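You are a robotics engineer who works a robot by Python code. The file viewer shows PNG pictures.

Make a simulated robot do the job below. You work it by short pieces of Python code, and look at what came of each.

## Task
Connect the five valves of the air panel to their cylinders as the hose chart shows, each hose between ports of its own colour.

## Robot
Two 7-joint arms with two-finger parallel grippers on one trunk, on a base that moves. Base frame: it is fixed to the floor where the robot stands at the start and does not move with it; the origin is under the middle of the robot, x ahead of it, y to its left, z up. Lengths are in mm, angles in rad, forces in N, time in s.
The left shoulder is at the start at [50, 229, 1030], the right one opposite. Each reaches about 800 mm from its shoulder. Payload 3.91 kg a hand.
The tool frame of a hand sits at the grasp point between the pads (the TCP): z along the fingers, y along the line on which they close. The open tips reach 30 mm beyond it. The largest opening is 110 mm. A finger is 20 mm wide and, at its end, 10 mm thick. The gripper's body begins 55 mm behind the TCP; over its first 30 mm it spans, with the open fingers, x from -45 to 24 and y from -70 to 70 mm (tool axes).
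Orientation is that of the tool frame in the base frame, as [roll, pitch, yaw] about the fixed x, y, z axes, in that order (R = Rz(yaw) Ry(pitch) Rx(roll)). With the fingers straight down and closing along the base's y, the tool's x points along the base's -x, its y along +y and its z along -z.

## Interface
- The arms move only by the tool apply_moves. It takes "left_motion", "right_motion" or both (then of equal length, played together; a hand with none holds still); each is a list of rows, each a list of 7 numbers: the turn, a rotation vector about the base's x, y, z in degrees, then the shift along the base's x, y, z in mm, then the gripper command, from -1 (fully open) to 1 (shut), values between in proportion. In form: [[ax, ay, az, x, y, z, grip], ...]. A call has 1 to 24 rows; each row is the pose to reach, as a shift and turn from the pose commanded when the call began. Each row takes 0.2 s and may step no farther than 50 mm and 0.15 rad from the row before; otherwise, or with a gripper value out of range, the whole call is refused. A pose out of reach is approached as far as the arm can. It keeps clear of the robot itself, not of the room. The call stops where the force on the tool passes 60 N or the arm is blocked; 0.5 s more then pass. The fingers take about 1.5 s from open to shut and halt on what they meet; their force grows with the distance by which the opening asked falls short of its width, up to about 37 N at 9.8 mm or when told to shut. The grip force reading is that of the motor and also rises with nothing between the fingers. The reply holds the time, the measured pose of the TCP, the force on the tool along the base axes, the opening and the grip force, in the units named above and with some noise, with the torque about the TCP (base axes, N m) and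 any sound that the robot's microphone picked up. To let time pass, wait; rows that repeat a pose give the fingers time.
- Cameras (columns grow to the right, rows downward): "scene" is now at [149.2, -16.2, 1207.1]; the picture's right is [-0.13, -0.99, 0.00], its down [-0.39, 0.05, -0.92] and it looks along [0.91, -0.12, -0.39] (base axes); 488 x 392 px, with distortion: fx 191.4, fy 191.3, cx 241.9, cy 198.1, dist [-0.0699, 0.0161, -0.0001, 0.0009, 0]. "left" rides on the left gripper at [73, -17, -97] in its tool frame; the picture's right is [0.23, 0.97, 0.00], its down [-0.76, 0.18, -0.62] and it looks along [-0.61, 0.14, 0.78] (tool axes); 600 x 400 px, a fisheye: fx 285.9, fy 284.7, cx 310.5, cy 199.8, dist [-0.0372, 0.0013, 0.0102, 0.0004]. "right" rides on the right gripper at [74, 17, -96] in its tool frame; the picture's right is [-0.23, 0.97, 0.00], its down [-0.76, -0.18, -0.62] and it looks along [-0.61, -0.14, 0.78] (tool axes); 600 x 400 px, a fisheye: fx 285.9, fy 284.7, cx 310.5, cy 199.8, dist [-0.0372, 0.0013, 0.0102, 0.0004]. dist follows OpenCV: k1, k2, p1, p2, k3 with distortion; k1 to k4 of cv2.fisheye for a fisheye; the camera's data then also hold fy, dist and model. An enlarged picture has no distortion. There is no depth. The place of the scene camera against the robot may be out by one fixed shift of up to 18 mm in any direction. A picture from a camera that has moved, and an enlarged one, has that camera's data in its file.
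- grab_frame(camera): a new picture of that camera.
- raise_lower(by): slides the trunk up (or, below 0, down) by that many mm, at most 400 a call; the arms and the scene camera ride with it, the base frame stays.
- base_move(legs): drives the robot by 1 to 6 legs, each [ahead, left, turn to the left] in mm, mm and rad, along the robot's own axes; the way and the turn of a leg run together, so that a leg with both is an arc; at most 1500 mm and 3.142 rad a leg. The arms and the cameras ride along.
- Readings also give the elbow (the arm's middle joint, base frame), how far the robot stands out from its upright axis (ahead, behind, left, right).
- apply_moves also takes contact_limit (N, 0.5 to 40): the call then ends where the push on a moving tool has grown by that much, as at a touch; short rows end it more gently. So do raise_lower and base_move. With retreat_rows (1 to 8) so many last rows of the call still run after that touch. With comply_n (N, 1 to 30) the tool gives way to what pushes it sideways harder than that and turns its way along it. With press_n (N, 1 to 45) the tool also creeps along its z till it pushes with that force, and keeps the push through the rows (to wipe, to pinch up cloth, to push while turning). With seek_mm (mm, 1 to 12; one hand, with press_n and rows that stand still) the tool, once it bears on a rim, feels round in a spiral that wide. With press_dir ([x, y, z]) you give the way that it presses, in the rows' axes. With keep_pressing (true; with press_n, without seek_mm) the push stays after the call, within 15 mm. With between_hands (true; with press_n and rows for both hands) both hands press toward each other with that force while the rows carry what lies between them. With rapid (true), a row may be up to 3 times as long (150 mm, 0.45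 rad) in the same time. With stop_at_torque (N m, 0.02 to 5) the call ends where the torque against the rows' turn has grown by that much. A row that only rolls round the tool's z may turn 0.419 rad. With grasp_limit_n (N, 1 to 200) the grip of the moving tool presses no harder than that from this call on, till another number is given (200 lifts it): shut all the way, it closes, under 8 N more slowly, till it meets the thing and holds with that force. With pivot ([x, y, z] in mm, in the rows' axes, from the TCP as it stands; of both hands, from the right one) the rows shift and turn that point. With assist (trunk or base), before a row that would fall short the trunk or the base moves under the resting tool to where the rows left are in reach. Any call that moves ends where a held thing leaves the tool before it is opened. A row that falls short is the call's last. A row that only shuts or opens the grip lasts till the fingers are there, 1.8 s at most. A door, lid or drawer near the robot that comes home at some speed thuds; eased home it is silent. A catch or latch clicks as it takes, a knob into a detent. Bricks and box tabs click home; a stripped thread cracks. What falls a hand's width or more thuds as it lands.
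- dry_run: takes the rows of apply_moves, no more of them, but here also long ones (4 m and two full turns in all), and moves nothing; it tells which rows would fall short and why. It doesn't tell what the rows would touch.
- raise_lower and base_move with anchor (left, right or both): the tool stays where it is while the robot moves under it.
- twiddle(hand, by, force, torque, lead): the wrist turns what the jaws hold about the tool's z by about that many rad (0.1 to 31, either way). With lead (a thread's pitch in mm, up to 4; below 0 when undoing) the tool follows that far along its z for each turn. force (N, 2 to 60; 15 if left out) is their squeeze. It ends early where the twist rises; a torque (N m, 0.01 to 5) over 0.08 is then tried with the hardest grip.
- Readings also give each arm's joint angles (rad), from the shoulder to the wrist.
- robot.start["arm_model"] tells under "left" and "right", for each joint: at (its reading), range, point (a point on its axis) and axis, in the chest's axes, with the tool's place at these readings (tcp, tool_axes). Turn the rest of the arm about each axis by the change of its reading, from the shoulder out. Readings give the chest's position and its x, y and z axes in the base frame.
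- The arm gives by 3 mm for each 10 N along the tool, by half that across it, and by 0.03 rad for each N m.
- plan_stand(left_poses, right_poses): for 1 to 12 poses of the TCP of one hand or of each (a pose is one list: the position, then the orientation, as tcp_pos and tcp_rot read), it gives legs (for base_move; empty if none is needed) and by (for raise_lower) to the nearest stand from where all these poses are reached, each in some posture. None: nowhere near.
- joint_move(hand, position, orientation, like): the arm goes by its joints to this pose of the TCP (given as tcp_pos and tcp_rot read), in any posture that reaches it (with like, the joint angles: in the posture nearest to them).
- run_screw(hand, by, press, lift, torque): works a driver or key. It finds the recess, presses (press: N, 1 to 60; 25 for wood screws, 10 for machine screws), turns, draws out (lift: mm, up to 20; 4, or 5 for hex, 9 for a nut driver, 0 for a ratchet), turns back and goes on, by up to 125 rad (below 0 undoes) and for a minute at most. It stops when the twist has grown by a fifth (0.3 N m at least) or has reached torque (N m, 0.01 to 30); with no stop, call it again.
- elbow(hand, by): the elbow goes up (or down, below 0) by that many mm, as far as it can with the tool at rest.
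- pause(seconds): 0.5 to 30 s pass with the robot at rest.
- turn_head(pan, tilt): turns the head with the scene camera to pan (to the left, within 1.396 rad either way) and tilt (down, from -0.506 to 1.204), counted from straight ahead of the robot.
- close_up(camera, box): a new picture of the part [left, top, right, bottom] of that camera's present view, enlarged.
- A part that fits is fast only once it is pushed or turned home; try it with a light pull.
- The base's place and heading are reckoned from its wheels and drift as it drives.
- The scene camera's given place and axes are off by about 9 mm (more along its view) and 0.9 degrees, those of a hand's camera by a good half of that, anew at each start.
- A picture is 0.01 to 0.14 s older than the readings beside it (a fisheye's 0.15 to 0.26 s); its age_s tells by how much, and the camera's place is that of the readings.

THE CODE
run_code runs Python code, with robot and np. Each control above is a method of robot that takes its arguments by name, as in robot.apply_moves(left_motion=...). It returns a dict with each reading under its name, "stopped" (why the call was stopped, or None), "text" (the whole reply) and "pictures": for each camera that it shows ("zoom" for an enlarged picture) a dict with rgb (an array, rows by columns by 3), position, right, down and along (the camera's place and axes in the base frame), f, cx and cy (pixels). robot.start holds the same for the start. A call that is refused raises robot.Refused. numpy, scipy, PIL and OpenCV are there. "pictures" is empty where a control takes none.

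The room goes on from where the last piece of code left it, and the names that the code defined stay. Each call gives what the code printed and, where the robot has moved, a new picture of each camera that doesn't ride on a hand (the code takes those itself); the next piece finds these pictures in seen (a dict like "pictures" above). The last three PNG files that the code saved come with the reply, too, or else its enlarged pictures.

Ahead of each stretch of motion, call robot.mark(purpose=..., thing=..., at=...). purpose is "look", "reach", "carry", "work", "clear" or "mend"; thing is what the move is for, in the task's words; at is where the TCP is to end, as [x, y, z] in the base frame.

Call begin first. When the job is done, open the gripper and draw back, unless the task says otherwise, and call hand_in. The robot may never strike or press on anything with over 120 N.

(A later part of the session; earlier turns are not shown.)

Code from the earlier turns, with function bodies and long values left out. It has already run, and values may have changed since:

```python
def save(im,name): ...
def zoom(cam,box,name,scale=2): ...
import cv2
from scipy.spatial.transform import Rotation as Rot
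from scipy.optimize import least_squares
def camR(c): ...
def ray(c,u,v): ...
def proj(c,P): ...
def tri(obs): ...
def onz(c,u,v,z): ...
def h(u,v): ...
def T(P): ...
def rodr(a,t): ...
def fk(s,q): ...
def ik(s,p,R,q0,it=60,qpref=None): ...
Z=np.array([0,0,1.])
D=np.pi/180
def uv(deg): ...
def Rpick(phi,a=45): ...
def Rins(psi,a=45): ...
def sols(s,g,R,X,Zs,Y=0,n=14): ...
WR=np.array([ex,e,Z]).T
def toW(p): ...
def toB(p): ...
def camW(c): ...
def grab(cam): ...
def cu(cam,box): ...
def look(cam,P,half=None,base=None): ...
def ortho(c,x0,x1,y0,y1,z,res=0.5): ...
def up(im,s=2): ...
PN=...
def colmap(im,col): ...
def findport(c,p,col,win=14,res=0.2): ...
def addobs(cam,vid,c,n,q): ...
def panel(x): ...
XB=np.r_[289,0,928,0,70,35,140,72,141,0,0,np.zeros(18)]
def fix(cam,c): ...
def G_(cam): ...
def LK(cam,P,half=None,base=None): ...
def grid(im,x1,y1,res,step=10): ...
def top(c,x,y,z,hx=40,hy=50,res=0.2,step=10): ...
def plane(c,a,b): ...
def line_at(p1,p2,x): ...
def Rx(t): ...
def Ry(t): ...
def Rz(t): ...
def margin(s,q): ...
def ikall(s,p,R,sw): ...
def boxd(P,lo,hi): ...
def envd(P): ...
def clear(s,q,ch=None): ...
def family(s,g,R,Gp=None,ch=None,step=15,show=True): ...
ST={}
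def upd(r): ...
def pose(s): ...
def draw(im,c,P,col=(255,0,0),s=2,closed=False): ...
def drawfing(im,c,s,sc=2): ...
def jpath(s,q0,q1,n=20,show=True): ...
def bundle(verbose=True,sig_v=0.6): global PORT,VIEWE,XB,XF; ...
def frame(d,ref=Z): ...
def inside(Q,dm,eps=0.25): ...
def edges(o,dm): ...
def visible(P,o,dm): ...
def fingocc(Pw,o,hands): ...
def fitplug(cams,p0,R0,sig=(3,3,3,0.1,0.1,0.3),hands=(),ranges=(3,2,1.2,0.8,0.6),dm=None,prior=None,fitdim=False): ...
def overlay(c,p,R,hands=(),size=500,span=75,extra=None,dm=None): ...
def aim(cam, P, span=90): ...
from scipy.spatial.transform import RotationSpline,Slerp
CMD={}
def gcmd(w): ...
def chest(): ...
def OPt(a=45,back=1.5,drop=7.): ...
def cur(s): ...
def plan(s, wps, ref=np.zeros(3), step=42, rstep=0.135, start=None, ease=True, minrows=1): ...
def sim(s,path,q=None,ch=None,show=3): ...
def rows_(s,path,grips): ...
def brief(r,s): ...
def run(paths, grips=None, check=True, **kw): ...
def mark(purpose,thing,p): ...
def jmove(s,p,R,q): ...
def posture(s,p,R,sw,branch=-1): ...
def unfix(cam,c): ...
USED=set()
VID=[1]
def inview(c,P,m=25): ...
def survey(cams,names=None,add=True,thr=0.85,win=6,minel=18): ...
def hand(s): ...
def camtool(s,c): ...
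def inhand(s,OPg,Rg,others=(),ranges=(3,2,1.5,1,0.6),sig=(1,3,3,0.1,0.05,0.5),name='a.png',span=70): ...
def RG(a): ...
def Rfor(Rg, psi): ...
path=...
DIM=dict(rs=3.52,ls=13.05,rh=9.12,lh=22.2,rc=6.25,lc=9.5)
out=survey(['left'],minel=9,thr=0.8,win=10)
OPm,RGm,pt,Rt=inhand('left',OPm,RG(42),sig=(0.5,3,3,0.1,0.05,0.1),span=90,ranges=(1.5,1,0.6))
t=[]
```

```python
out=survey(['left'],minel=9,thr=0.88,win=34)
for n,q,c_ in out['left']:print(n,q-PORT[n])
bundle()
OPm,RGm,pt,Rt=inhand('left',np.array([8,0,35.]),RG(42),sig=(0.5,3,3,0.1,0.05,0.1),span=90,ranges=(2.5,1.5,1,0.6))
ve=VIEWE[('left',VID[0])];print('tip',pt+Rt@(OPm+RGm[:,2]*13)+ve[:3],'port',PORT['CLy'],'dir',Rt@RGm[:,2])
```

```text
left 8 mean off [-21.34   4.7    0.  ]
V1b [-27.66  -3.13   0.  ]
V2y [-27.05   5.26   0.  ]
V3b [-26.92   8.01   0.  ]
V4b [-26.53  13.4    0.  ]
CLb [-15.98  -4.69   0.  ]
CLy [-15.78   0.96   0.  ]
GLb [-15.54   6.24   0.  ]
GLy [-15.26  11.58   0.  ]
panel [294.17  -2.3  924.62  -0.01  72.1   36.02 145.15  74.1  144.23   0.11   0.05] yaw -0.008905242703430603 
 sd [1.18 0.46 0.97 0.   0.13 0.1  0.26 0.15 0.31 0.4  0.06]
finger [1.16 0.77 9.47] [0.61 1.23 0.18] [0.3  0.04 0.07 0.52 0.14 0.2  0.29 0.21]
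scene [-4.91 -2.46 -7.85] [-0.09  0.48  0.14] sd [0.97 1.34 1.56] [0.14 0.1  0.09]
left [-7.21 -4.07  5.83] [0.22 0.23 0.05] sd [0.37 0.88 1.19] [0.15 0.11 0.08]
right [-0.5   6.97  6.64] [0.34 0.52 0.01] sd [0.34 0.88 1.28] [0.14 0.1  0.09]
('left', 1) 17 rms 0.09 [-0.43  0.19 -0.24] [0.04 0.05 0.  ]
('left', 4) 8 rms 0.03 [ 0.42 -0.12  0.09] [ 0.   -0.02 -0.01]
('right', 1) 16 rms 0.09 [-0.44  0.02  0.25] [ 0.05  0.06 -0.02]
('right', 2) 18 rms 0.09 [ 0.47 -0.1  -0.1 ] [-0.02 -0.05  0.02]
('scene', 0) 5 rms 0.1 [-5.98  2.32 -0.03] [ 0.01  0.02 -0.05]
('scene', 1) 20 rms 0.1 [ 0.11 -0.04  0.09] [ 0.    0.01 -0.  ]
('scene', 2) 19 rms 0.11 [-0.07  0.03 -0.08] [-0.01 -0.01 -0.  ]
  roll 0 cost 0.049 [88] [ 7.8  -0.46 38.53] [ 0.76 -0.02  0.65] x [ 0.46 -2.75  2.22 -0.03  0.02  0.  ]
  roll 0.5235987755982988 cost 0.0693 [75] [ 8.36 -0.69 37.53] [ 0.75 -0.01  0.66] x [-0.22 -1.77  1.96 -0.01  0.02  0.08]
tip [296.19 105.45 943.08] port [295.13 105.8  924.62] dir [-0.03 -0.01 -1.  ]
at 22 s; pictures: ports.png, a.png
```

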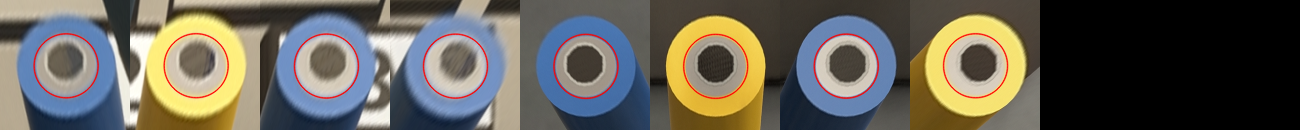

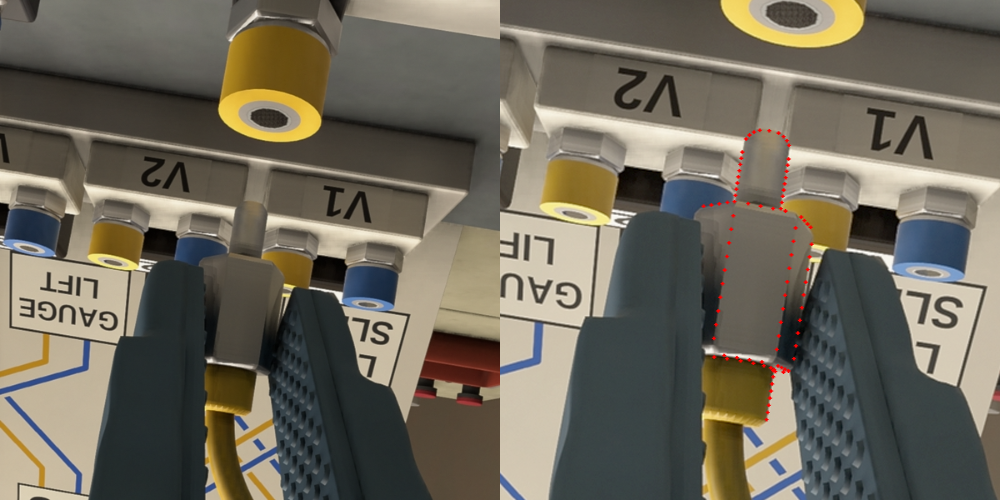

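```python
vl=VID[0]
out=survey(['scene','right'],win=8);bundle(verbose=False);print(XB[:11]);print({k:v for k,v in VIEWE.items() if k[1]>=vl})
def vfix(c,cam,vid):
    e=VIEWE.get((cam,vid))
    if e is None:return c
    d=dict(c);d['position']=c['position']+e[:3];d['right'],d['down'],d['along']=(Rot.from_rotvec(e[3:]).as_matrix()@camR(c)).T;return d
def circ(p,R,r,z):
    a=np.linspace(0,2*np.pi,41);return p+np.c_[r*np.cos(a),r*np.sin(a),np.full(41,z)]@R.T
pw=pt+Rt@OPm+VIEWE[('left',vl)][:3];Rw_=Rt@RGm;t=[]
for cam in('scene','right'):
    c_=vfix(aim(cam,pw+Z*20,60),cam,VID[0])
    t.append(overlay(c_,pw+Z*20,Rw_,[(pw,np.eye(3),-1000)],size=600,span=50,dm={k:0.01 for k in DIM},extra=[circ(pw,Rw_,6.25,-22.2),circ(pw,Rw_,6.25,-30.5),circ(pw,Rw_,3,-31.7),circ(PORT['CLy'],np.eye(3),6.4,0),circ(PORT['CLy'],np.eye(3),10.7,0)]))
save(np.hstack(t),'a.png')
```

```text
scene 15 mean off [-0.16  0.09  0.  ]
right 15 mean off [-1.02  0.09  0.  ]
[294.16  -2.29 924.61  -0.01  72.11  36.03 145.16  74.1  144.25   0.14   0.05]
{('left', 4): array([ 0.42, -0.12,  0.09,  0.  , -0.  , -0.  ]), ('right', 5): array([ 0.28, -0.04, -0.05, -0.  , -0.  ,  0.  ]), ('scene', 5): array([ 0.04, -0.07, -0.04,  0.  , -0.  , -0.  ])}
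at 22 s; pictures: ports.png, a.png
```

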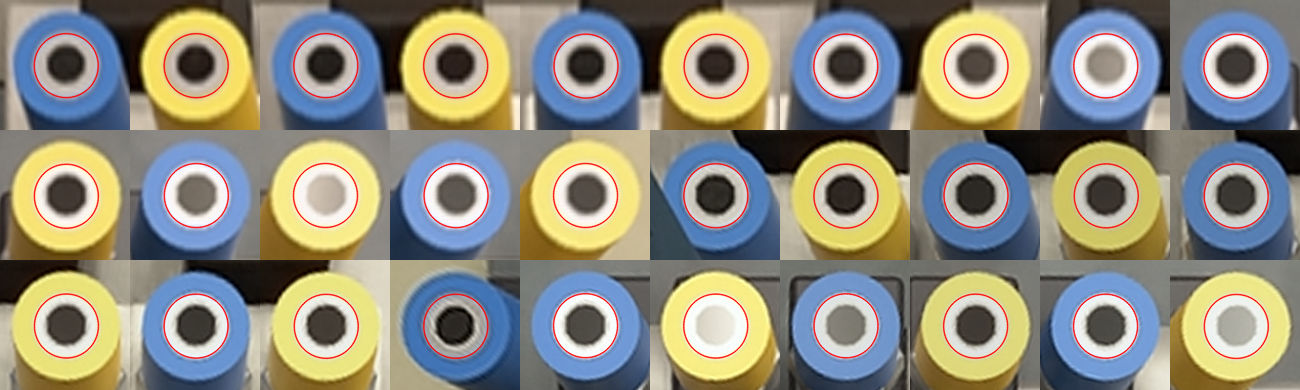

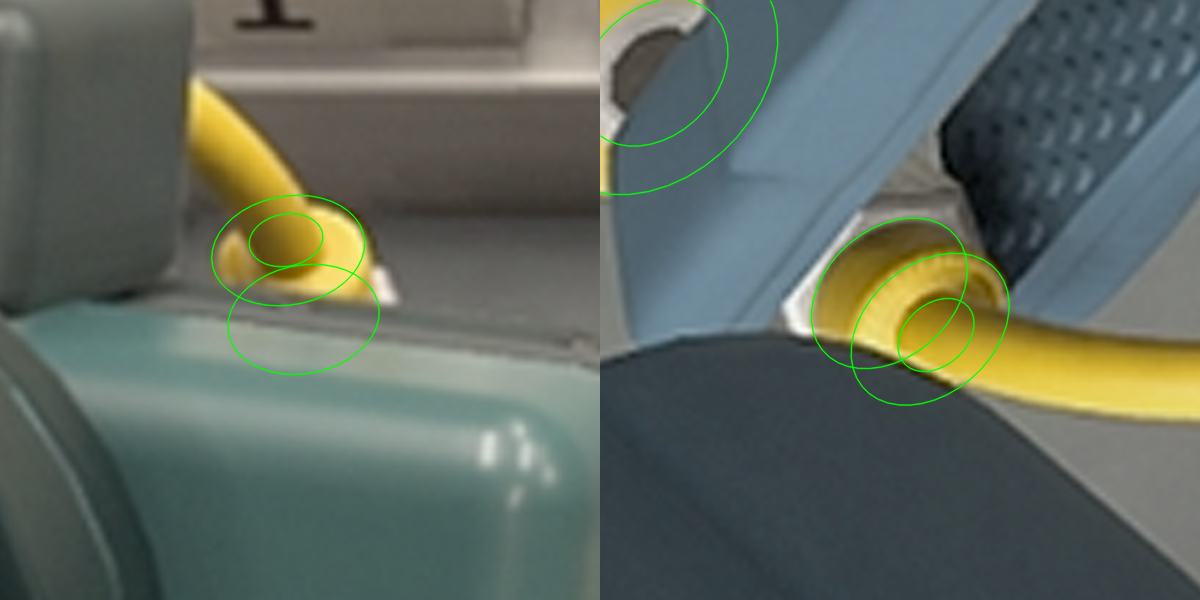

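```python
pc,Rc=cur('left');dxy=np.array([-0.8,0.3,0]);gap=943.08-924.6
mark('work','yellow hose plug into CLAMP yellow port',pc+dxy-Z*(gap+13))
zs=[5,10,14,17]+list(np.arange(19.5,gap+15.5,2.))
r=run({'left':[(pc+dxy-Z*z,Rc) for z in zs]},contact_limit=8)
print(r['text'])
def depth(s,port,name='a.png',fit=True):
    p,R=pose(s);c=aim(s,PORT[port]+Z*10,80);pt,Rt=camtool(s,c);H=[(pt,Rt,ST[s+'_gripper_width'])]
    pw=pt+Rt@OPm;print('by hand: hex face over port',pw-PORT[port])
    save(np.hstack([c['rgb'][::-1,::-1],overlay(c,pw,Rt@RGm,H,size=600,span=60,extra=[circ(PORT[port],np.eye(3),10.7,0)])[::-1,::-1]]),name)
depth('left','CLy')
```

```text
left t 24.4 tcp [273.6 109.5 968.5] F [-1.   1.2  0.3] w 17.0 gf 37.2 q [ 0.8   0.71 -1.33  2.07  0.15 -1.24  1.25] el [  34.  417. 1102.] ch [-199.6    0.6 1272.2] stop stopped in row 9 (left hand): the force on the tool changed by as much as was asked; the commanded pose now lies on the row's line, as far along as the tool got
  >> left joints allow a turn about the tool's z of: [5.236, -2.793]
  >> stopped in row 9 (left hand): the force on the tool changed by as much as was asked; the commanded pose now lies on the row's line, as far along as the tool got
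   err [-0.3  0.4 14.9] [-0.19 -0.27 -0.01]
clock: 24.4
left_tcp_pos: [871.9, -149.8, 968.5]
left_tcp_rot: [-3.138, 0.843, 2.671]
left_wrist_force: [-0.6, 1.4, 0.3]
left_torque: [0.01, 0.02, -0.01]
left_gripper_width: 17.0
left_grasp_force: 37.2
left_joint angles: [0.801, 0.712, -1.332, 2.07, 0.152, -1.244, 1.246]
left_elbow: [733.5, 214.0, 1101.7]
right_tcp_pos: [663.7, -332.1, 1413.3]
right_tcp_rot: [3.139, -0.001, 2.835]
right_wrist_force: [0.2, 0.3, -0.2]
right_torque: [-0.01, -0.04, -0.02]
right_gripper_width: 110.1
right_grasp_force: 0.1
right_joint angles: [2.328, 0.56, -1.415, 1.637, -0.824, 2.016, -1.833]
right_elbow: [512.0, -548.4, 1461.7]
left joints allow a turn about the tool's z of: [5.236, -2.793]
trunk travel left (down, up): [-492.0, 11.0]
robot x, y, heading: [390.4, -112.7, -0.299]
stands out: [503.0, 295.0, 481.0, 442.0]
chest position: [387.6, -114.7, 1272.2]
chest axes: [[0.954, -0.2997, 0.0003], [0.2997, 0.954, 0.0], [-0.0003, 0.0001, 1.0]]
head pan, tilt: [0.0, 0.899]
stopped in row 9 (left hand): the force on the tool changed by as much as was asked; the commanded pose now lies on the row's line, as far along as the tool got
by hand: hex face over port [ 1.72 -1.21 12.69]
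at 24 s; pictures: scene, a.png
```

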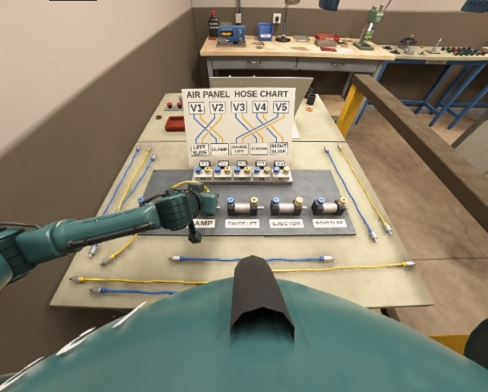

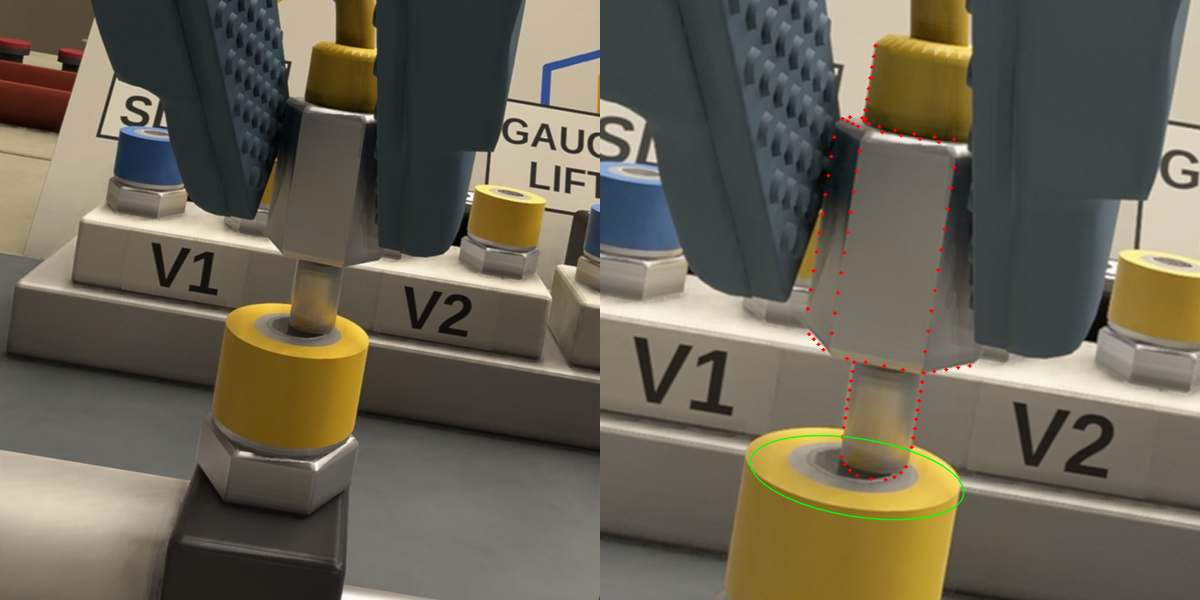

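```python
def localview(cam,names,minel=8,win=12,thr=0.8):
    out=survey([cam],names=names,add=False,minel=minel,win=win,thr=thr)[cam]
    if not out:return np.zeros(6)
    o=out[0][2]['position'];dd=np.array([(q-o)/np.linalg.norm(q-o) for n,q,c in out]);P=np.array([PORT[n] for n,q,c in out])
    f=lambda e:np.r_[np.cross(P-o-e[:3],Rot.from_rotvec(e[3:]).apply(dd)).ravel()/0.12,e[:3]/1.0,e[3:]/0.002]
    s=least_squares(f,np.zeros(6),loss='soft_l1',x_scale=[1,1,1,.002,.002,.002]);print('  view',[n for n,_,_ in out],s.x[:3],s.x[3:]/D,'res',np.abs(s.fun[:-6]).max().round(1));return s.x
def near(port,s,k=7):
    c=G_(s);L=[n for n in PN if n not in USED and (PORT[n]-c['position'])@c['along']>0.55*np.linalg.norm(PORT[n]-c['position'])]
    return sorted(L,key=lambda n:np.linalg.norm(PORT[n]-PORT[port]))[:k]
def offset(s,port,refit=True,name='a.png',skip=()):
    global OPm,RGm
    e=localview(s,[n for n in near(port,s,8) if n not in skip]);p,R=pose(s)
    c=aim(s,(p+R@OPm+PORT[port])/2,80);pt,Rt=camtool(s,c);H=[(pt,Rt,ST[s+'_gripper_width'])];pw=pt+Rt@OPm;Rw=Rt@RGm
    if refit:
        pr=lambda p,R:np.array([(((p-pt)@Rt)[1]-YOFF[s])/0.4,(Rt.T@R)[1,2]/0.02])
        pw,Rw,inf=fitplug([c],pw,Rw,hands=H,sig=(1,2,2,0.06,0.06,0.1),ranges=(1.5,1,0.6),prior=pr);OPm,RGm=(pw-pt)@Rt,Rt.T@Rw;print('  in hand',OPm,RGm[:,2],'cost',round(inf['cost'],3))
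    Q=Rot.from_rotvec(e[3:]).as_matrix();pp=Q.T@(PORT[port]-c['position']-e[:3])+c['position']
    tip=pw+Rw[:,2]*13;print('  tip - port',tip-pp,'dir',Rw[:,2])
    save(np.hstack([c['rgb'][::-1,::-1],overlay(c,pw,Rw,H,size=600,span=70,extra=[circ(pp,np.eye(3),10.7,-0.3),circ(pp,np.eye(3),3.9,0.2),np.array([pp,pp+Z*15])])[::-1,::-1]]),name)
    return tip-pp
YOFF={'left':-0.45,'right':0.}
d=offset('left','CLy',skip=('CLy',))
```

```text
left 5 mean off [1.96 0.56 0.  ]
  view ['GLb', 'CLb', 'LSy', 'GLy', 'V2y'] [-0.65 -0.47 -0.74] [-0.01 -0.1  -0.04] res 0.4
  in hand [ 7.64 -0.44 38.53] [ 0.75 -0.01  0.66] cost 0.046
  tip - port [ 1.17 -1.94 -0.7 ] dir [-0.01 -0.01 -1.  ]
at 24 s; pictures: ports.png, a.png
```

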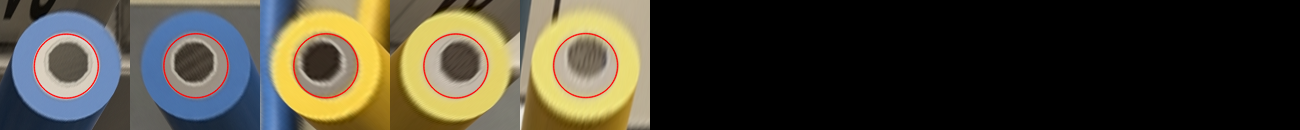

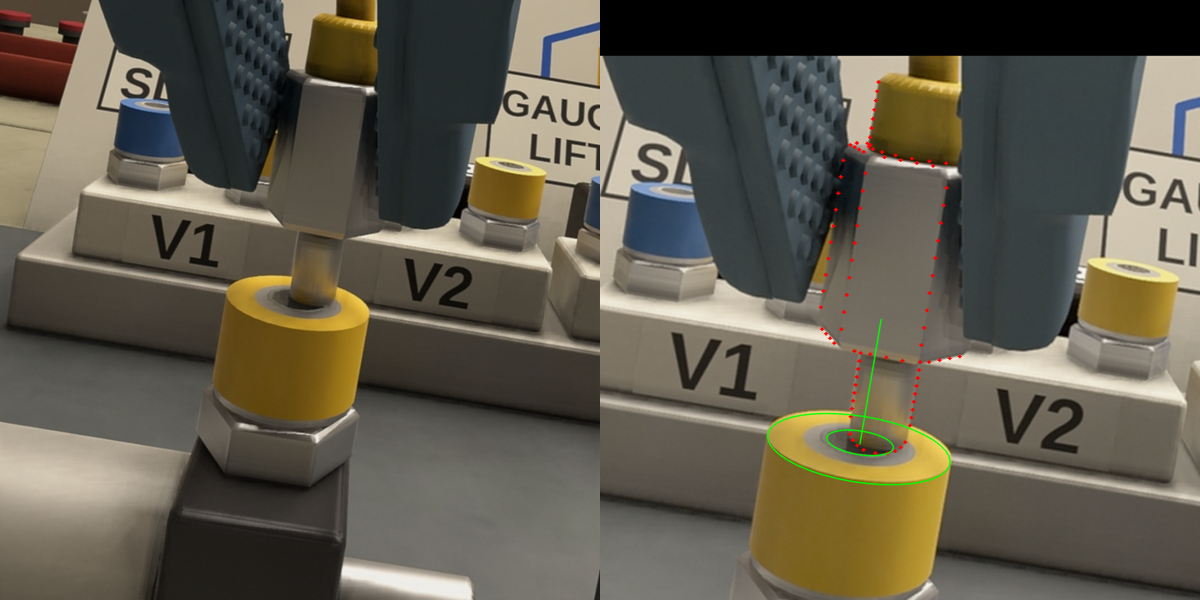

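```python
pc,Rc=cur('left');dxy=np.array([-0.9,1.9,0])
mark('work','yellow hose plug into CLAMP yellow port',pc+dxy-Z*12)
r=run({'left':[(pc+dxy-Z*z,Rc) for z in [-0.3,1.5,3.5,5.5,7.5,9.5,11.5,13,14.5,16]]},contact_limit=15)
d=offset('left','CLy',refit=False,skip=('CLy',))
```

```text
left t 26.7 tcp [272.  111.2 959.7] F [-2.8 -0.  13.8] w 17.0 gf 37.1 q [ 0.78  0.72 -1.33  2.06  0.12 -1.22  1.25] el [  29.  417. 1100.] ch [-200.1    2.2 1272. ] stop None
  >> left joints allow a turn about the tool's z of: [5.236, -2.793]
   err [-0.7 -0.2  7.2] [-0.01 -0.52 -0.14]
left 4 mean off [-1.84 -0.77  0.  ]
  view ['GLb', 'CLb', 'GLy', 'V2y'] [0.39 0.7  0.65] [0.04 0.08 0.12] res 0.5
  tip - port [ 0.05 -0.12 -8.06] dir [ 0.   -0.02 -1.  ]
at 27 s; pictures: scene, ports.png, a.png
```

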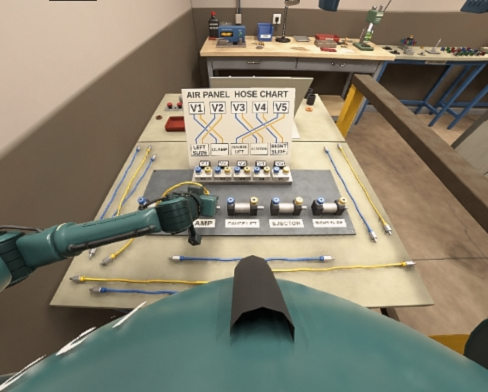

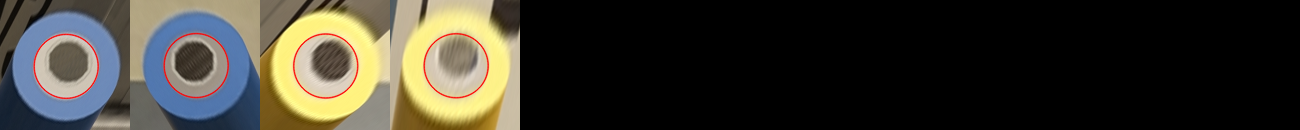

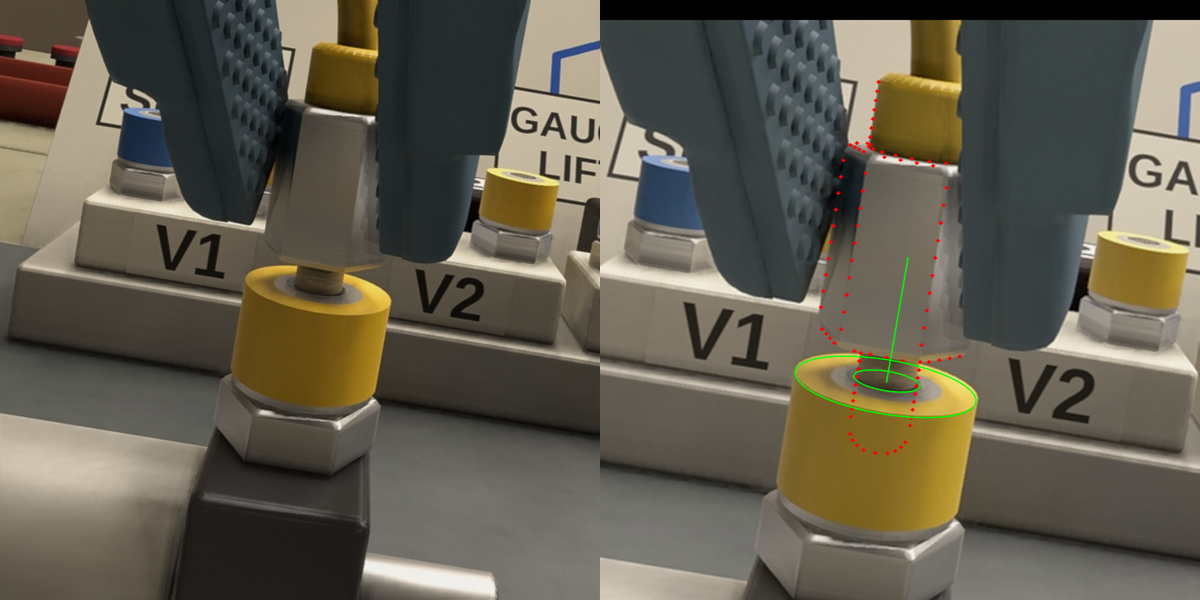

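```python
pc=pc+dxy-Z*16;CMD['left']=(pc,Rc)
mark('work','yellow hose plug into CLAMP yellow port',pose('left')[0]-Z*5)
r=run({'left':[(pc-Z*z,Rc) for z in [2,4,6,8,10,12]]},contact_limit=18)
d=offset('left','CLy',refit=False,skip=('CLy',))
```

```text
left t 28.2 tcp [271.4 110.4 953.4] F [-6.1  2.6 25.1] w 17.0 gf 36.3 q [ 0.75  0.71 -1.34  2.04  0.07 -1.19  1.27] el [  28.  416. 1093.] ch [-201.4    1.4 1271.9] stop None
  >> left joints allow a turn about the tool's z of: [5.236, -2.793]
  >> heard: snap
   err [-1.3 -1.  12.9] [-0.14 -1.72  0.07]
left 3 mean off [-5.72  1.92  0.  ]
  view ['GLb', 'CLb', 'GLy'] [-0.83  0.26  1.52] [ 0.01 -0.02  0.01] res 0.4
  tip - port [  1.11  -0.71 -13.16] dir [ 0.02 -0.02 -1.  ]
at 28 s; pictures: scene, ports.png, a.png
```

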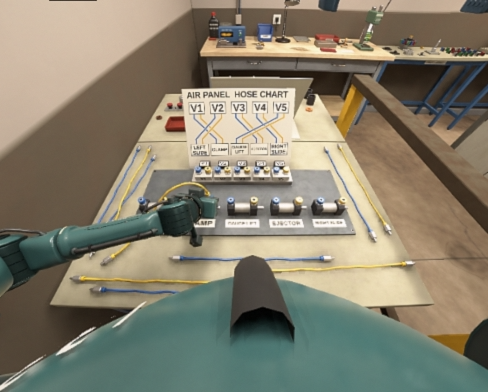

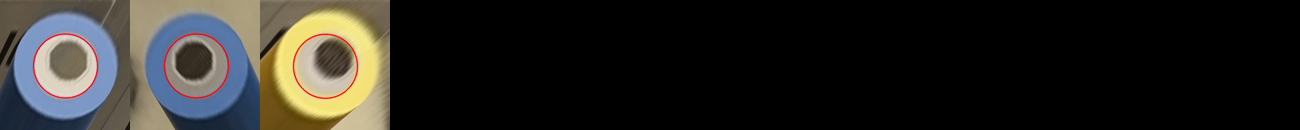

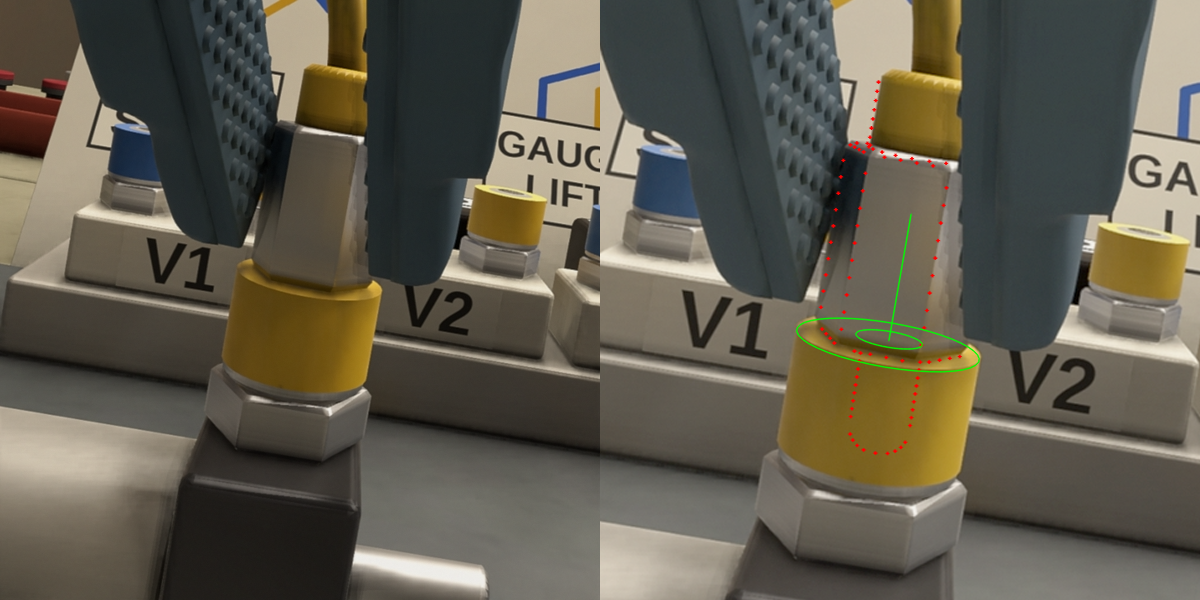

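```python
pc=pc-Z*12;CMD['left']=(pc,Rc)
mark('work','yellow hose plug in CLAMP yellow port, light pull',pose('left')[0]+Z)
r=run({'left':[(pc+Z*z,Rc) for z in [10,19,19]]},check=False)
d=offset('left','CLy',refit=False,skip=('CLy',))
USED.add('CLy')
S=aim('scene',(140,410,856),120);Rr=aim('right',(140,410,856),120)
save(np.hstack([top(k,140,400,855.3,hx=60,hy=60,res=0.25) for k in(S,Rr)]),'b.png')
```

```text
left t 28.9 tcp [273.  109.3 954.8] F [ 0.1 -3.3 -5.3] w 16.9 gf 37.8 q [ 0.77  0.71 -1.33  2.04  0.14 -1.22  1.24] el [  31.  415. 1100.] ch [-198.1   -0.2 1271.2] stop None
  >> left joints allow a turn about the tool's z of: [5.236, -2.793]
   err [ 0.3 -2.1 -4.7] [ 0.06  0.57 -0.21]
left 2 mean off [ 6.28 -0.65  0.  ]
  view ['GLb', 'CLb'] [ 0.95  0.6  -1.91] [0.   0.02 0.02] res 0.1
  tip - port [  0.82  -0.63 -14.97] dir [-0.02 -0.01 -1.  ]
at 29 s; pictures: scene, ports.png, a.png, b.png
```

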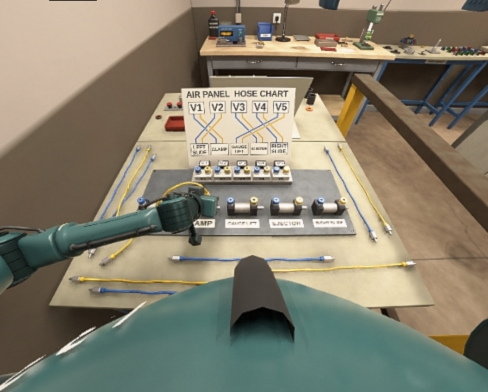

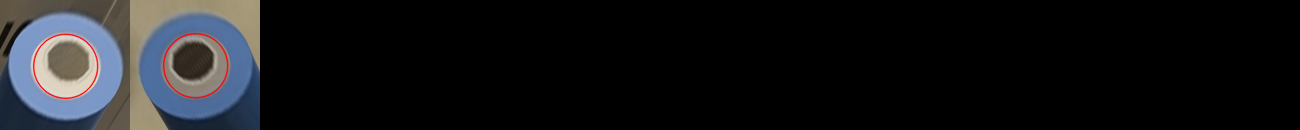

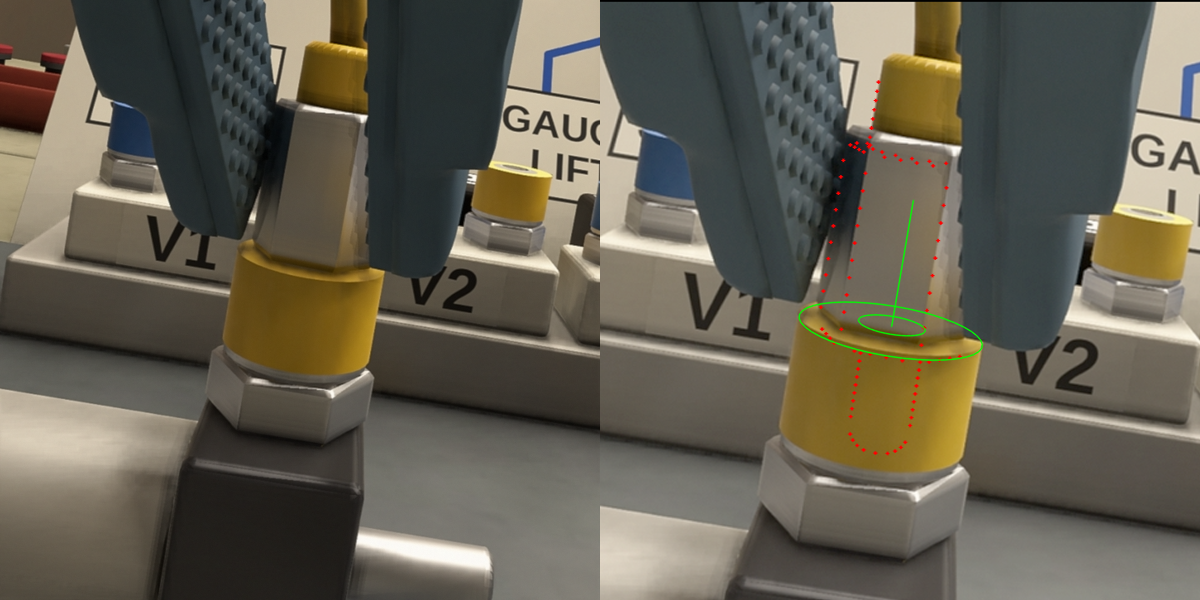

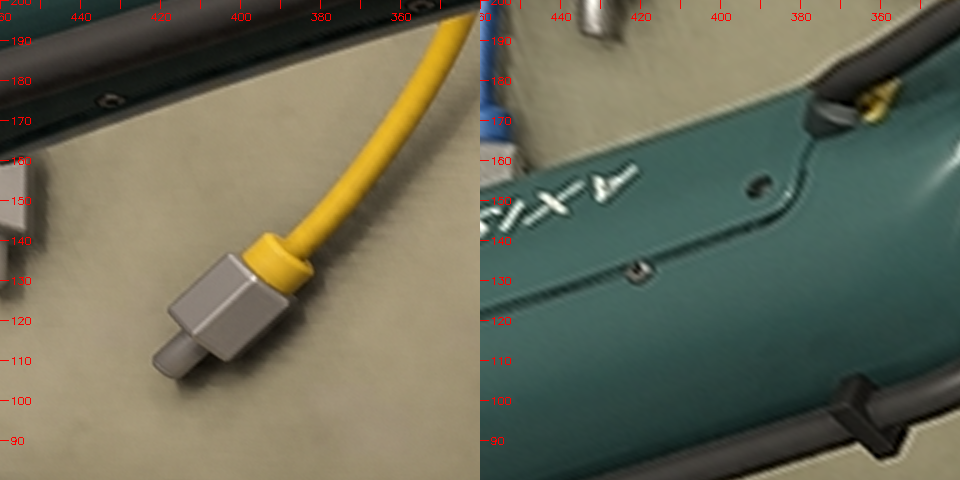

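```python
ZA=855.5
p,R,inf=fitplug([S],np.array([116,411,ZA]),frame(uv(134))@Rz(0.5),sig=(3,0.7,3,0.08,0.1,0.5),ranges=(3,2,1.2,0.8));print(p,R[:,2],inf['x'],inf['cost'])
save(overlay(S,p,R),'a.png')
o=p.copy();phi=np.arctan2(R[1,2],R[0,2])/D;print(phi);CH=chest()
for a in(45,38):
    Rp=Rpick(phi,a);OP=OPt(a,back=2.5)
    for nm,g in(('pick',o),('pre',o-Rp[:,2]*25+Z*20)):
        print(a,nm)
        for sw,q,c_,k,el in family('left',g,Rp,OP,step=10,show=False):
            if q[5]<0 and sw>=0 and q[1]<1.6:print('  ',sw,q,k,int(c_),el.round())
```

```text
[116.   410.03 855.62] [-0.69  0.72  0.02] [ 0.65 -0.21 -0.7  -0.02  0.    0.47] 0.04525255654038414
133.5515991961448
45 pick
   90 [ 0.87  0.89 -1.43  1.56  1.06 -1.95 -0.08] table 37 [  14.  458. 1138.]
   100 [ 1.06  0.89 -1.7   1.56  1.2  -1.84 -0.03] table 37 [  34.  458. 1166.]
   110 [ 1.24  0.86 -1.97  1.56  1.33 -1.72  0.01] table 37 [  54.  452. 1194.]
   120 [ 1.4   0.8  -2.21  1.56  1.45 -1.6   0.03] table 37 [  74.  440. 1220.]
   130 [ 1.52  0.72 -2.42  1.56  1.57 -1.47  0.04] table 37 [  93.  423. 1244.]
45 pre
   100 [ 1.18  0.89 -1.75  1.61  1.28 -1.89  0.  ] wall 64 [  45.  457. 1188.]
   110 [ 1.36  0.85 -2.01  1.61  1.41 -1.77  0.03] wall 71 [  63.  450. 1218.]
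   120 [ 1.52  0.79 -2.25  1.61  1.53 -1.64  0.04] table 74 [  81.  437. 1246.]
   130 [ 1.64  0.7  -2.45  1.61  1.65 -1.51  0.04] table 74 [  98.  419. 1272.]
38 pick
   80 [ 0.64  0.93 -1.09  1.64  0.92 -1.97 -0.16] table 47 [ -22.  466. 1115.]
   90 [ 0.84  0.97 -1.37  1.64  1.06 -1.86 -0.09] table 47 [  -3.  473. 1146.]
   100 [ 1.06  0.97 -1.68  1.64  1.19 -1.74 -0.03] table 47 [  17.  474. 1176.]
   110 [ 1.27  0.94 -1.97  1.64  1.31 -1.62  0.01] table 47 [  38.  469. 1206.]
   120 [ 1.45  0.88 -2.23  1.64  1.43 -1.49  0.04] table 47 [  59.  457. 1234.]
   130 [ 1.58  0.79 -2.45  1.64  1.54 -1.36  0.05] table 47 [  79.  440. 1259.]
38 pre
   90 [ 0.97  0.98 -1.43  1.71  1.15 -1.92 -0.05] wall 46 [   9.  475. 1166.]
   100 [ 1.2   0.98 -1.74  1.71  1.28 -1.8  -0.  ] wall 46 [  27.  475. 1199.]
   110 [ 1.41  0.94 -2.03  1.71  1.4  -1.67  0.03] wall 53 [  46.  468. 1232.]
   120 [ 1.59  0.87 -2.28  1.71  1.51 -1.54  0.05] wall 66 [  64.  455. 1262.]
   130 [ 1.72  0.77 -2.5   1.71  1.62 -1.4   0.05] wall 85 [  82.  437. 1289.]
at 29 s; pictures: a.png
```

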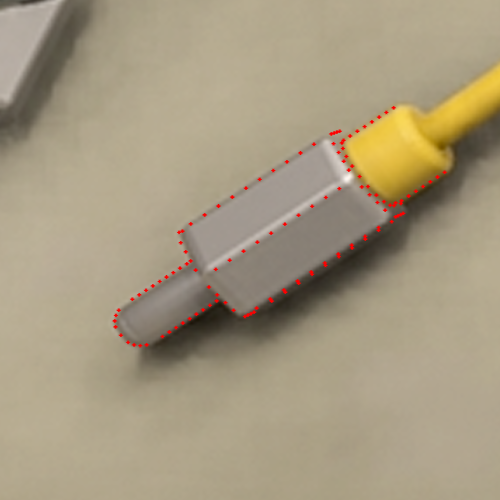

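```python
a=40;Rp=Rpick(phi,a);OP=OPt(a,back=2.5)
CMD['left']=(pc+Z*19,Rc)
pc,Rc=cur('left');o1=pc+Rc@OP-Z*4;sl=Slerp([0,1],Rot.from_matrix([Rc,Rp]));print((Rot.from_matrix(Rp@Rc.T)).as_rotvec()/D)
pre=o-Rp[:,2]*28+Z*14
wps=[(o1-Rc[:,2]*50,Rc),(np.array([190,200,1000.]),sl(0.35).as_matrix()),(np.array([140,340,970.]),sl(0.8).as_matrix()),(pre,Rp)]
path=plan('left',wps,OP,start=(pc-Z*4,Rc));q=sim('left',path,show=2)
Ri=Rfor(RG(a),-65);hover=PORT['V1y']+Z*18
for sw,q_,c_,k,el in family('left',hover,Ri,OP,step=20,show=False):
    if q_[5]<0 and sw>=0 and q_[1]<1.6:print('  ',sw,q_,k,int(c_),el.round())
```

```text
[ 42.46  78.85 -28.94]
1 [230. 121. 995.] [ 0.79  0.79 -1.31  2.27  0.21 -1.37  1.22] [  20.  436. 1113.] 0.0
3 [ 203.  154. 1024.] [ 0.93  0.89 -1.24  2.35  0.64 -1.5   1.04] [  24.  458. 1151.] 0.0
5 [ 186.  196. 1037.] [ 1.02  0.99 -1.19  2.33  0.99 -1.59  0.84] [  15.  477. 1181.] 0.0
7 [ 172.  239. 1032.] [ 1.07  1.04 -1.19  2.24  1.19 -1.69  0.62] [   7.  487. 1195.] 0.0
9 [ 162.  286. 1019.] [ 1.09  1.07 -1.24  2.12  1.29 -1.82  0.41] [   1.  492. 1200.] 0.0
11 [154. 330. 996.] [ 1.08  1.06 -1.32  1.97  1.29 -1.93  0.2 ] [   3.  490. 1196.] 0.0
13 [149. 368. 930.] [ 1.01  0.98 -1.45  1.73  1.19 -1.94  0.  ] [  15.  474. 1172.] 0.0
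14 [149. 376. 913.] [ 1.    0.95 -1.48  1.67  1.16 -1.93 -0.04] [  18.  469. 1165.] 0.0
rows 15 clear {'table': 79, 'rail': 564, 'wall': 30, 'chart': 281, 'self': 101} err 0.0
   0 [ 0.72  0.06  0.07  1.05  0.81 -1.45 -1.19] self 34 [  72.  248. 1053.]
   20 [ 0.74  0.23 -0.24  1.05  1.09 -1.3  -1.08] self 55 [  70.  295. 1061.]
   40 [ 0.81  0.39 -0.57  1.05  1.37 -1.13 -1.02] self 75 [  74.  336. 1083.]
   60 [ 0.94  0.51 -0.93  1.05  1.67 -0.96 -1.01] self 91 [  83.  367. 1117.]
   80 [ 1.12  0.59 -1.33  1.05  2.01 -0.79 -1.07] self 101 [  96.  384. 1159.]
   100 [ 1.33  0.59 -1.75  1.05  2.43 -0.65 -1.24] table 102 [ 111.  386. 1203.]
   140 [ 1.65  0.41 -2.52  1.05 -2.75 -0.59 -1.84] self 91 [ 141.  342. 1279.]
at 29 s; pictures: none, as the robot has not moved
```

```python
mark('clear','yellow hose plug in CLAMP yellow port',pc-Rc[:,2]*50)
r=run({'left':[(pc-Z*4,Rc)]*2},{'left':gcmd(30)},check=False)
mark('reach','yellow hose free plug for V1',path[-1][0])
r=run({'left':path})
def seeplug(s,o,Rpl,others=(),zsig=1.5,name='a.png',ranges=(4,3,2,1.2,0.8,0.6),rolls=(0,np.pi/6),tilt=0.04):
    c=aim(s,o,90);pt,Rt=camtool(s,c);H=[(pt,Rt,ST[s+'_gripper_width'])];cams=[c]+[aim(k,o,80) for k in others];best=None
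    for roll in rolls:
        p,R,inf=fitplug(cams,o,Rpl@Rz(roll),hands=H,sig=(4,4,4,0.1,0.1,0.25),ranges=ranges,prior=lambda p,R:np.array([(p[2]-o[2])/zsig,(R[2,2]-Rpl[2,2])/tilt]))
        print('  roll',round(roll,2),'cost',round(inf['cost'],4),inf['n'],p,'phi',round(np.arctan2(R[1,2],R[0,2])/D,1),'dz',round(R[2,2],3))
        if best is None or inf['cost']<best[2]['cost']:best=(p,R,inf)
    p,R,inf=best
    save(np.hstack([cv2.resize(c['rgb'],(500,500))]+[overlay(k,p,R,H,size=500,span=90) for k in cams]),name)
    return p,R,pt,Rt
po,Ro,pt,Rt=seeplug('left',o,frame(uv(phi)),others=('right',))
save(up(aim('scene',(250,250,920),500)['rgb']),'b.png')
```

```text
left t 29.9 tcp [274.3 110.2 955.2] F [-0.2  0.1  0.5] w 30.0 gf 0.1 q [ 0.77  0.71 -1.33  2.04  0.13 -1.21  1.24] el [  28.  416. 1097.] ch [-198.5    0.1 1271.7] stop None
  >> left joints allow a turn about the tool's z of: [5.236, -2.793]
   err [ 1.6 -1.2 -0.3] [ 0.09  0.28 -0.24]
left t 33.5 tcp [149.5 375.1 913.9] F [ 0.5  0.3 -0.2] w 30.0 gf 0.0 q [ 1.08  0.95 -1.61  1.67  1.22 -1.88 -0.01] el [  27.  466. 1180.] ch [-197.7    2.2 1271.3] stop None
  >> left joints allow a turn about the tool's z of: [2.967, -2.967]
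   err [ 0.8 -0.5  0.4] [ 0.36  0.19 -0.23]
  roll 0 cost 0.0785 [115, 51] [114.67 407.37 858.57] phi 132.7 dz 0.023
  roll 0.52 cost 0.0889 [116, 51] [114.68 407.35 858.61] phi 132.6 dz 0.022
at 33 s; pictures: scene, a.png, b.png
```

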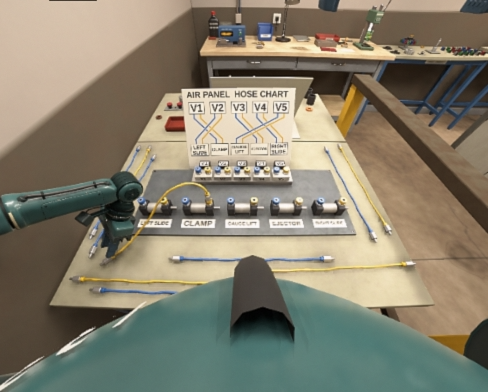

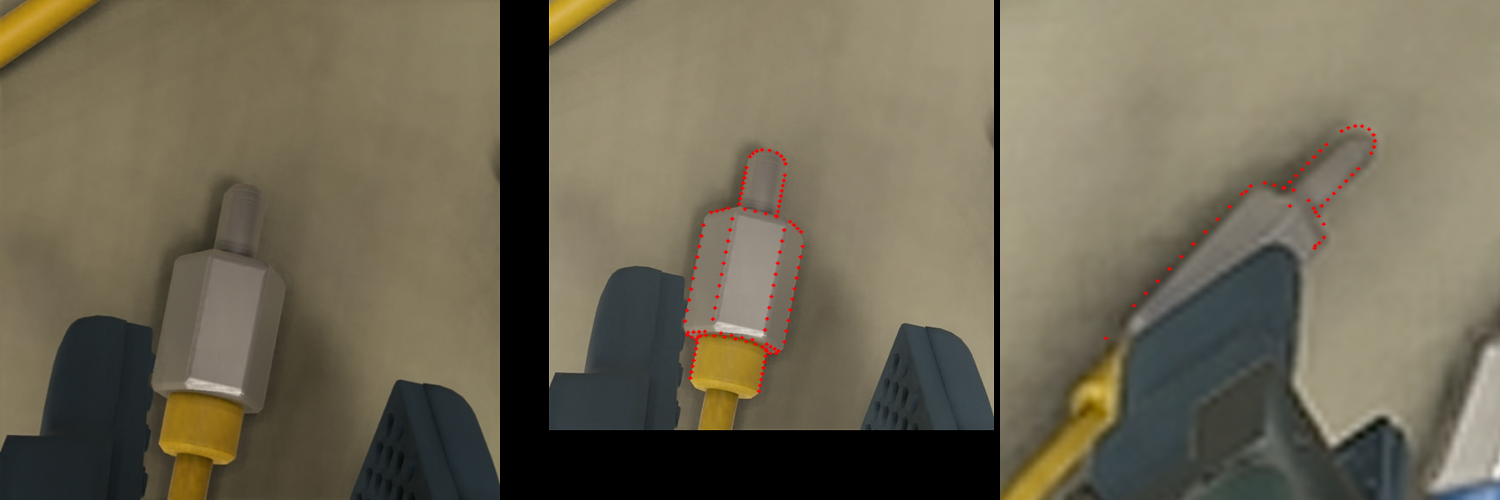

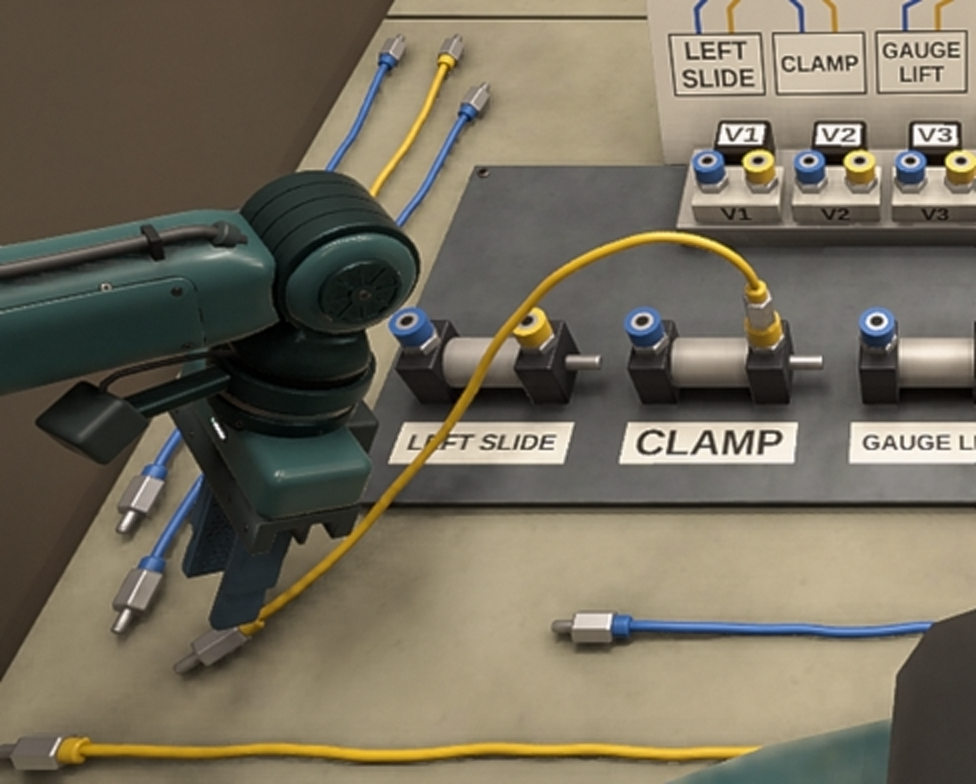

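```python
po,Ro,pt,Rt=seeplug('left',np.array([115,408.5,856.]),frame(uv(phi)),zsig=0.7,rolls=(0,))
def grasp(s,po,Ro,pt,Rt,a,zc=851.5,back=2.5,side=0,Rd=None,thing='hose plug',close=True):
    global OPm,RGm
    ph=np.arctan2(Ro[1,2],Ro[0,2])/D;Rd=Rpick(ph,a) if Rd is None else Rd
    C=po-uv(ph)*(20*np.cos(a*D)+back)+uv(ph+90)*side;C[2]=zc;pd=C-Rd@[-10,0,30]
    pc,Rc=cur(s);pg=pc+(pd-pt);Rg=Rd@Rt.T@Rc;print('shift',pd-pt,'turn',Rot.from_matrix(Rd@Rt.T).as_rotvec()/D)
    mark('reach',thing,pg);sl=Slerp([0,1],Rot.from_matrix([Rc,Rg]));dl=pg-pc;lat=(dl@Rg[:,1])*Rg[:,1]
    path=[(pc+(dl-lat)*t+lat*u,sl(u).as_matrix()) for t,u in((0.25,0.6),(0.55,1),(0.8,1),(0.94,1),(1,1))]
    r=run({s:path})
    if r['stopped'] or not close:return r
    f=(np.array(r[s+'_wrist_force'])@WR)[2];up_=max(0,f-2)*0.5
    r=run({s:[(pg+Z*up_,Rg)]*2},{s:1.},check=False)
    OPm=OPt(a,back,6);RGm=RG(a);return r
r=grasp('left',po,Ro,pt,Rt,a,thing='yellow hose free plug for V1')
OPm,RGm,pt,Rt=inhand('left',OPm,RG(a),sig=(0.5,3,3,0.1,0.05,0.1),span=80,ranges=(2.5,1.5,1,0.6))
print('corner',pt+Rt@[-10,0,30],'plug',pt+Rt@OPm)
```

```text
roll 0 cost 0.0504 [118] [114.46 407.85 856.56] phi 132.6 dz 0.002
shift [-15.15  12.21 -33.63] turn [-0.3  -0.12 -0.7 ]
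left t 34.7 tcp [133.1 388.7 879.5] F [0.1 0.  0.5] w 30.1 gf 0.4 q [ 1.02  0.96 -1.63  1.64  1.17 -1.79 -0.04] el [  18.  473. 1171.] ch [-197.7    2.2 1271.3] stop None
  >> left joints allow a turn about the tool's z of: [2.967, -3.142]
   err [-0.4  0.9 -0.4] [0.15 0.44 0.15]
left t 35.7 tcp [133.1 388.7 879.5] F [-0.3  0.2  0.4] w 16.8 gf 36.8 q [ 1.02  0.96 -1.63  1.64  1.17 -1.79 -0.04] el [  18.  473. 1171.] ch [-197.7    2.2 1271.3] stop None
  >> left joints allow a turn about the tool's z of: [2.967, -3.142]
   err [-0.4  0.9 -0.4] [0.15 0.44 0.15]
  roll 0 cost 0.0543 [86] [ 7.31 -0.17 35.09] [ 0.77 -0.    0.64] x [ 0.17  1.23 -1.29 -0.01  0.   -0.06]
  roll 0.5235987755982988 cost 0.059 [69] [ 7.09 -0.05 35.52] [ 0.77 -0.    0.64] x [ 0.42  0.63 -1.18 -0.    0.01  0.05]
corner [125.43 396.43 850.17] plug [114.12 408.48 857.41]
at 36 s; pictures: scene, a.png
```

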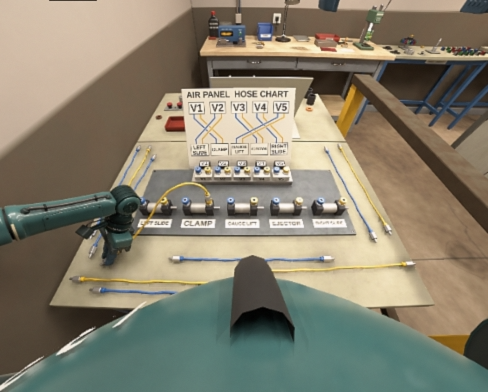

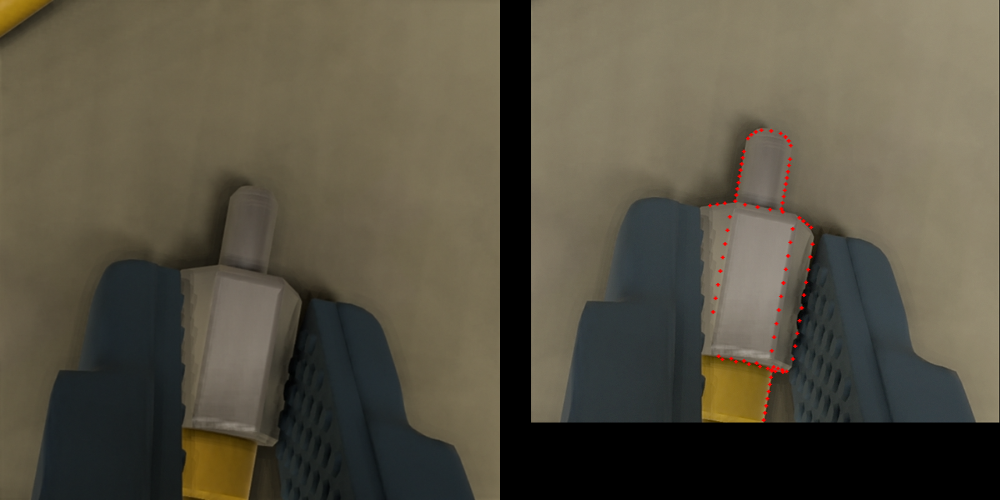

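```python
_envd=envd
def envd(P):
    e=_envd(P);e['table']=boxd(P,[0,-515,760],[720,520,850])
    e['panel']=np.minimum(boxd(P,[274,-345,850],[316,342,925]),boxd(P,[405,-185,850],[505,182,925]));return e
def carry(s,port,psi,vias,h=7,go=True,thing='',show=4):
    # vias: (point, share of the turn); ends with the stem tip h above the port
    pc,Rc=cur(s);Ri=Rfor(RGm,psi);sl=Slerp([0,1],Rot.from_matrix([Rc,Ri]));o1=pc+Rc@OPm;hover=PORT[port]+Z*(13+h)
    wps=[(o1+Z*30,sl(0.03).as_matrix())]+[(np.array(p,float),sl(t).as_matrix() if np.ndim(t)==0 else t) for p,t in vias]+[(hover+Z*28,sl(0.99).as_matrix()),(hover,Ri)]
    path=plan(s,wps,OPm);sim(s,path,show=show)
    if go:mark('carry',thing,path[-1][0]);return run({s:path})
RGm=RG(a)
carry('left','V1y',-72,[((200,350,985),0.45),((350,230,1020),0.85)],go=False)
```

```text
3 [161. 373. 985.] [ 1.17  1.22 -1.44  1.93  1.36 -1.68 -0.23] [ -32.  516. 1225.] 0.0
7 [ 251.  317. 1038.] [ 1.21  1.18 -1.28  1.77  1.62 -1.39 -0.52] [ -18.  511. 1229.] 0.0
11 [ 371.  218. 1049.] [ 1.17  0.85 -1.17  1.37  1.82 -1.13 -0.85] [  57.  451. 1192.] 0.0
15 [433. 144. 973.] [ 1.06  0.49 -1.11  0.9   1.91 -1.   -1.22] [ 102.  363. 1141.] 0.0
rows 16 clear {'table': 75, 'rail': 657, 'wall': 4, 'chart': 102, 'panel': 46, 'self': 91} err 0.1
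at 36 s; pictures: none, as the robot has not moved
```

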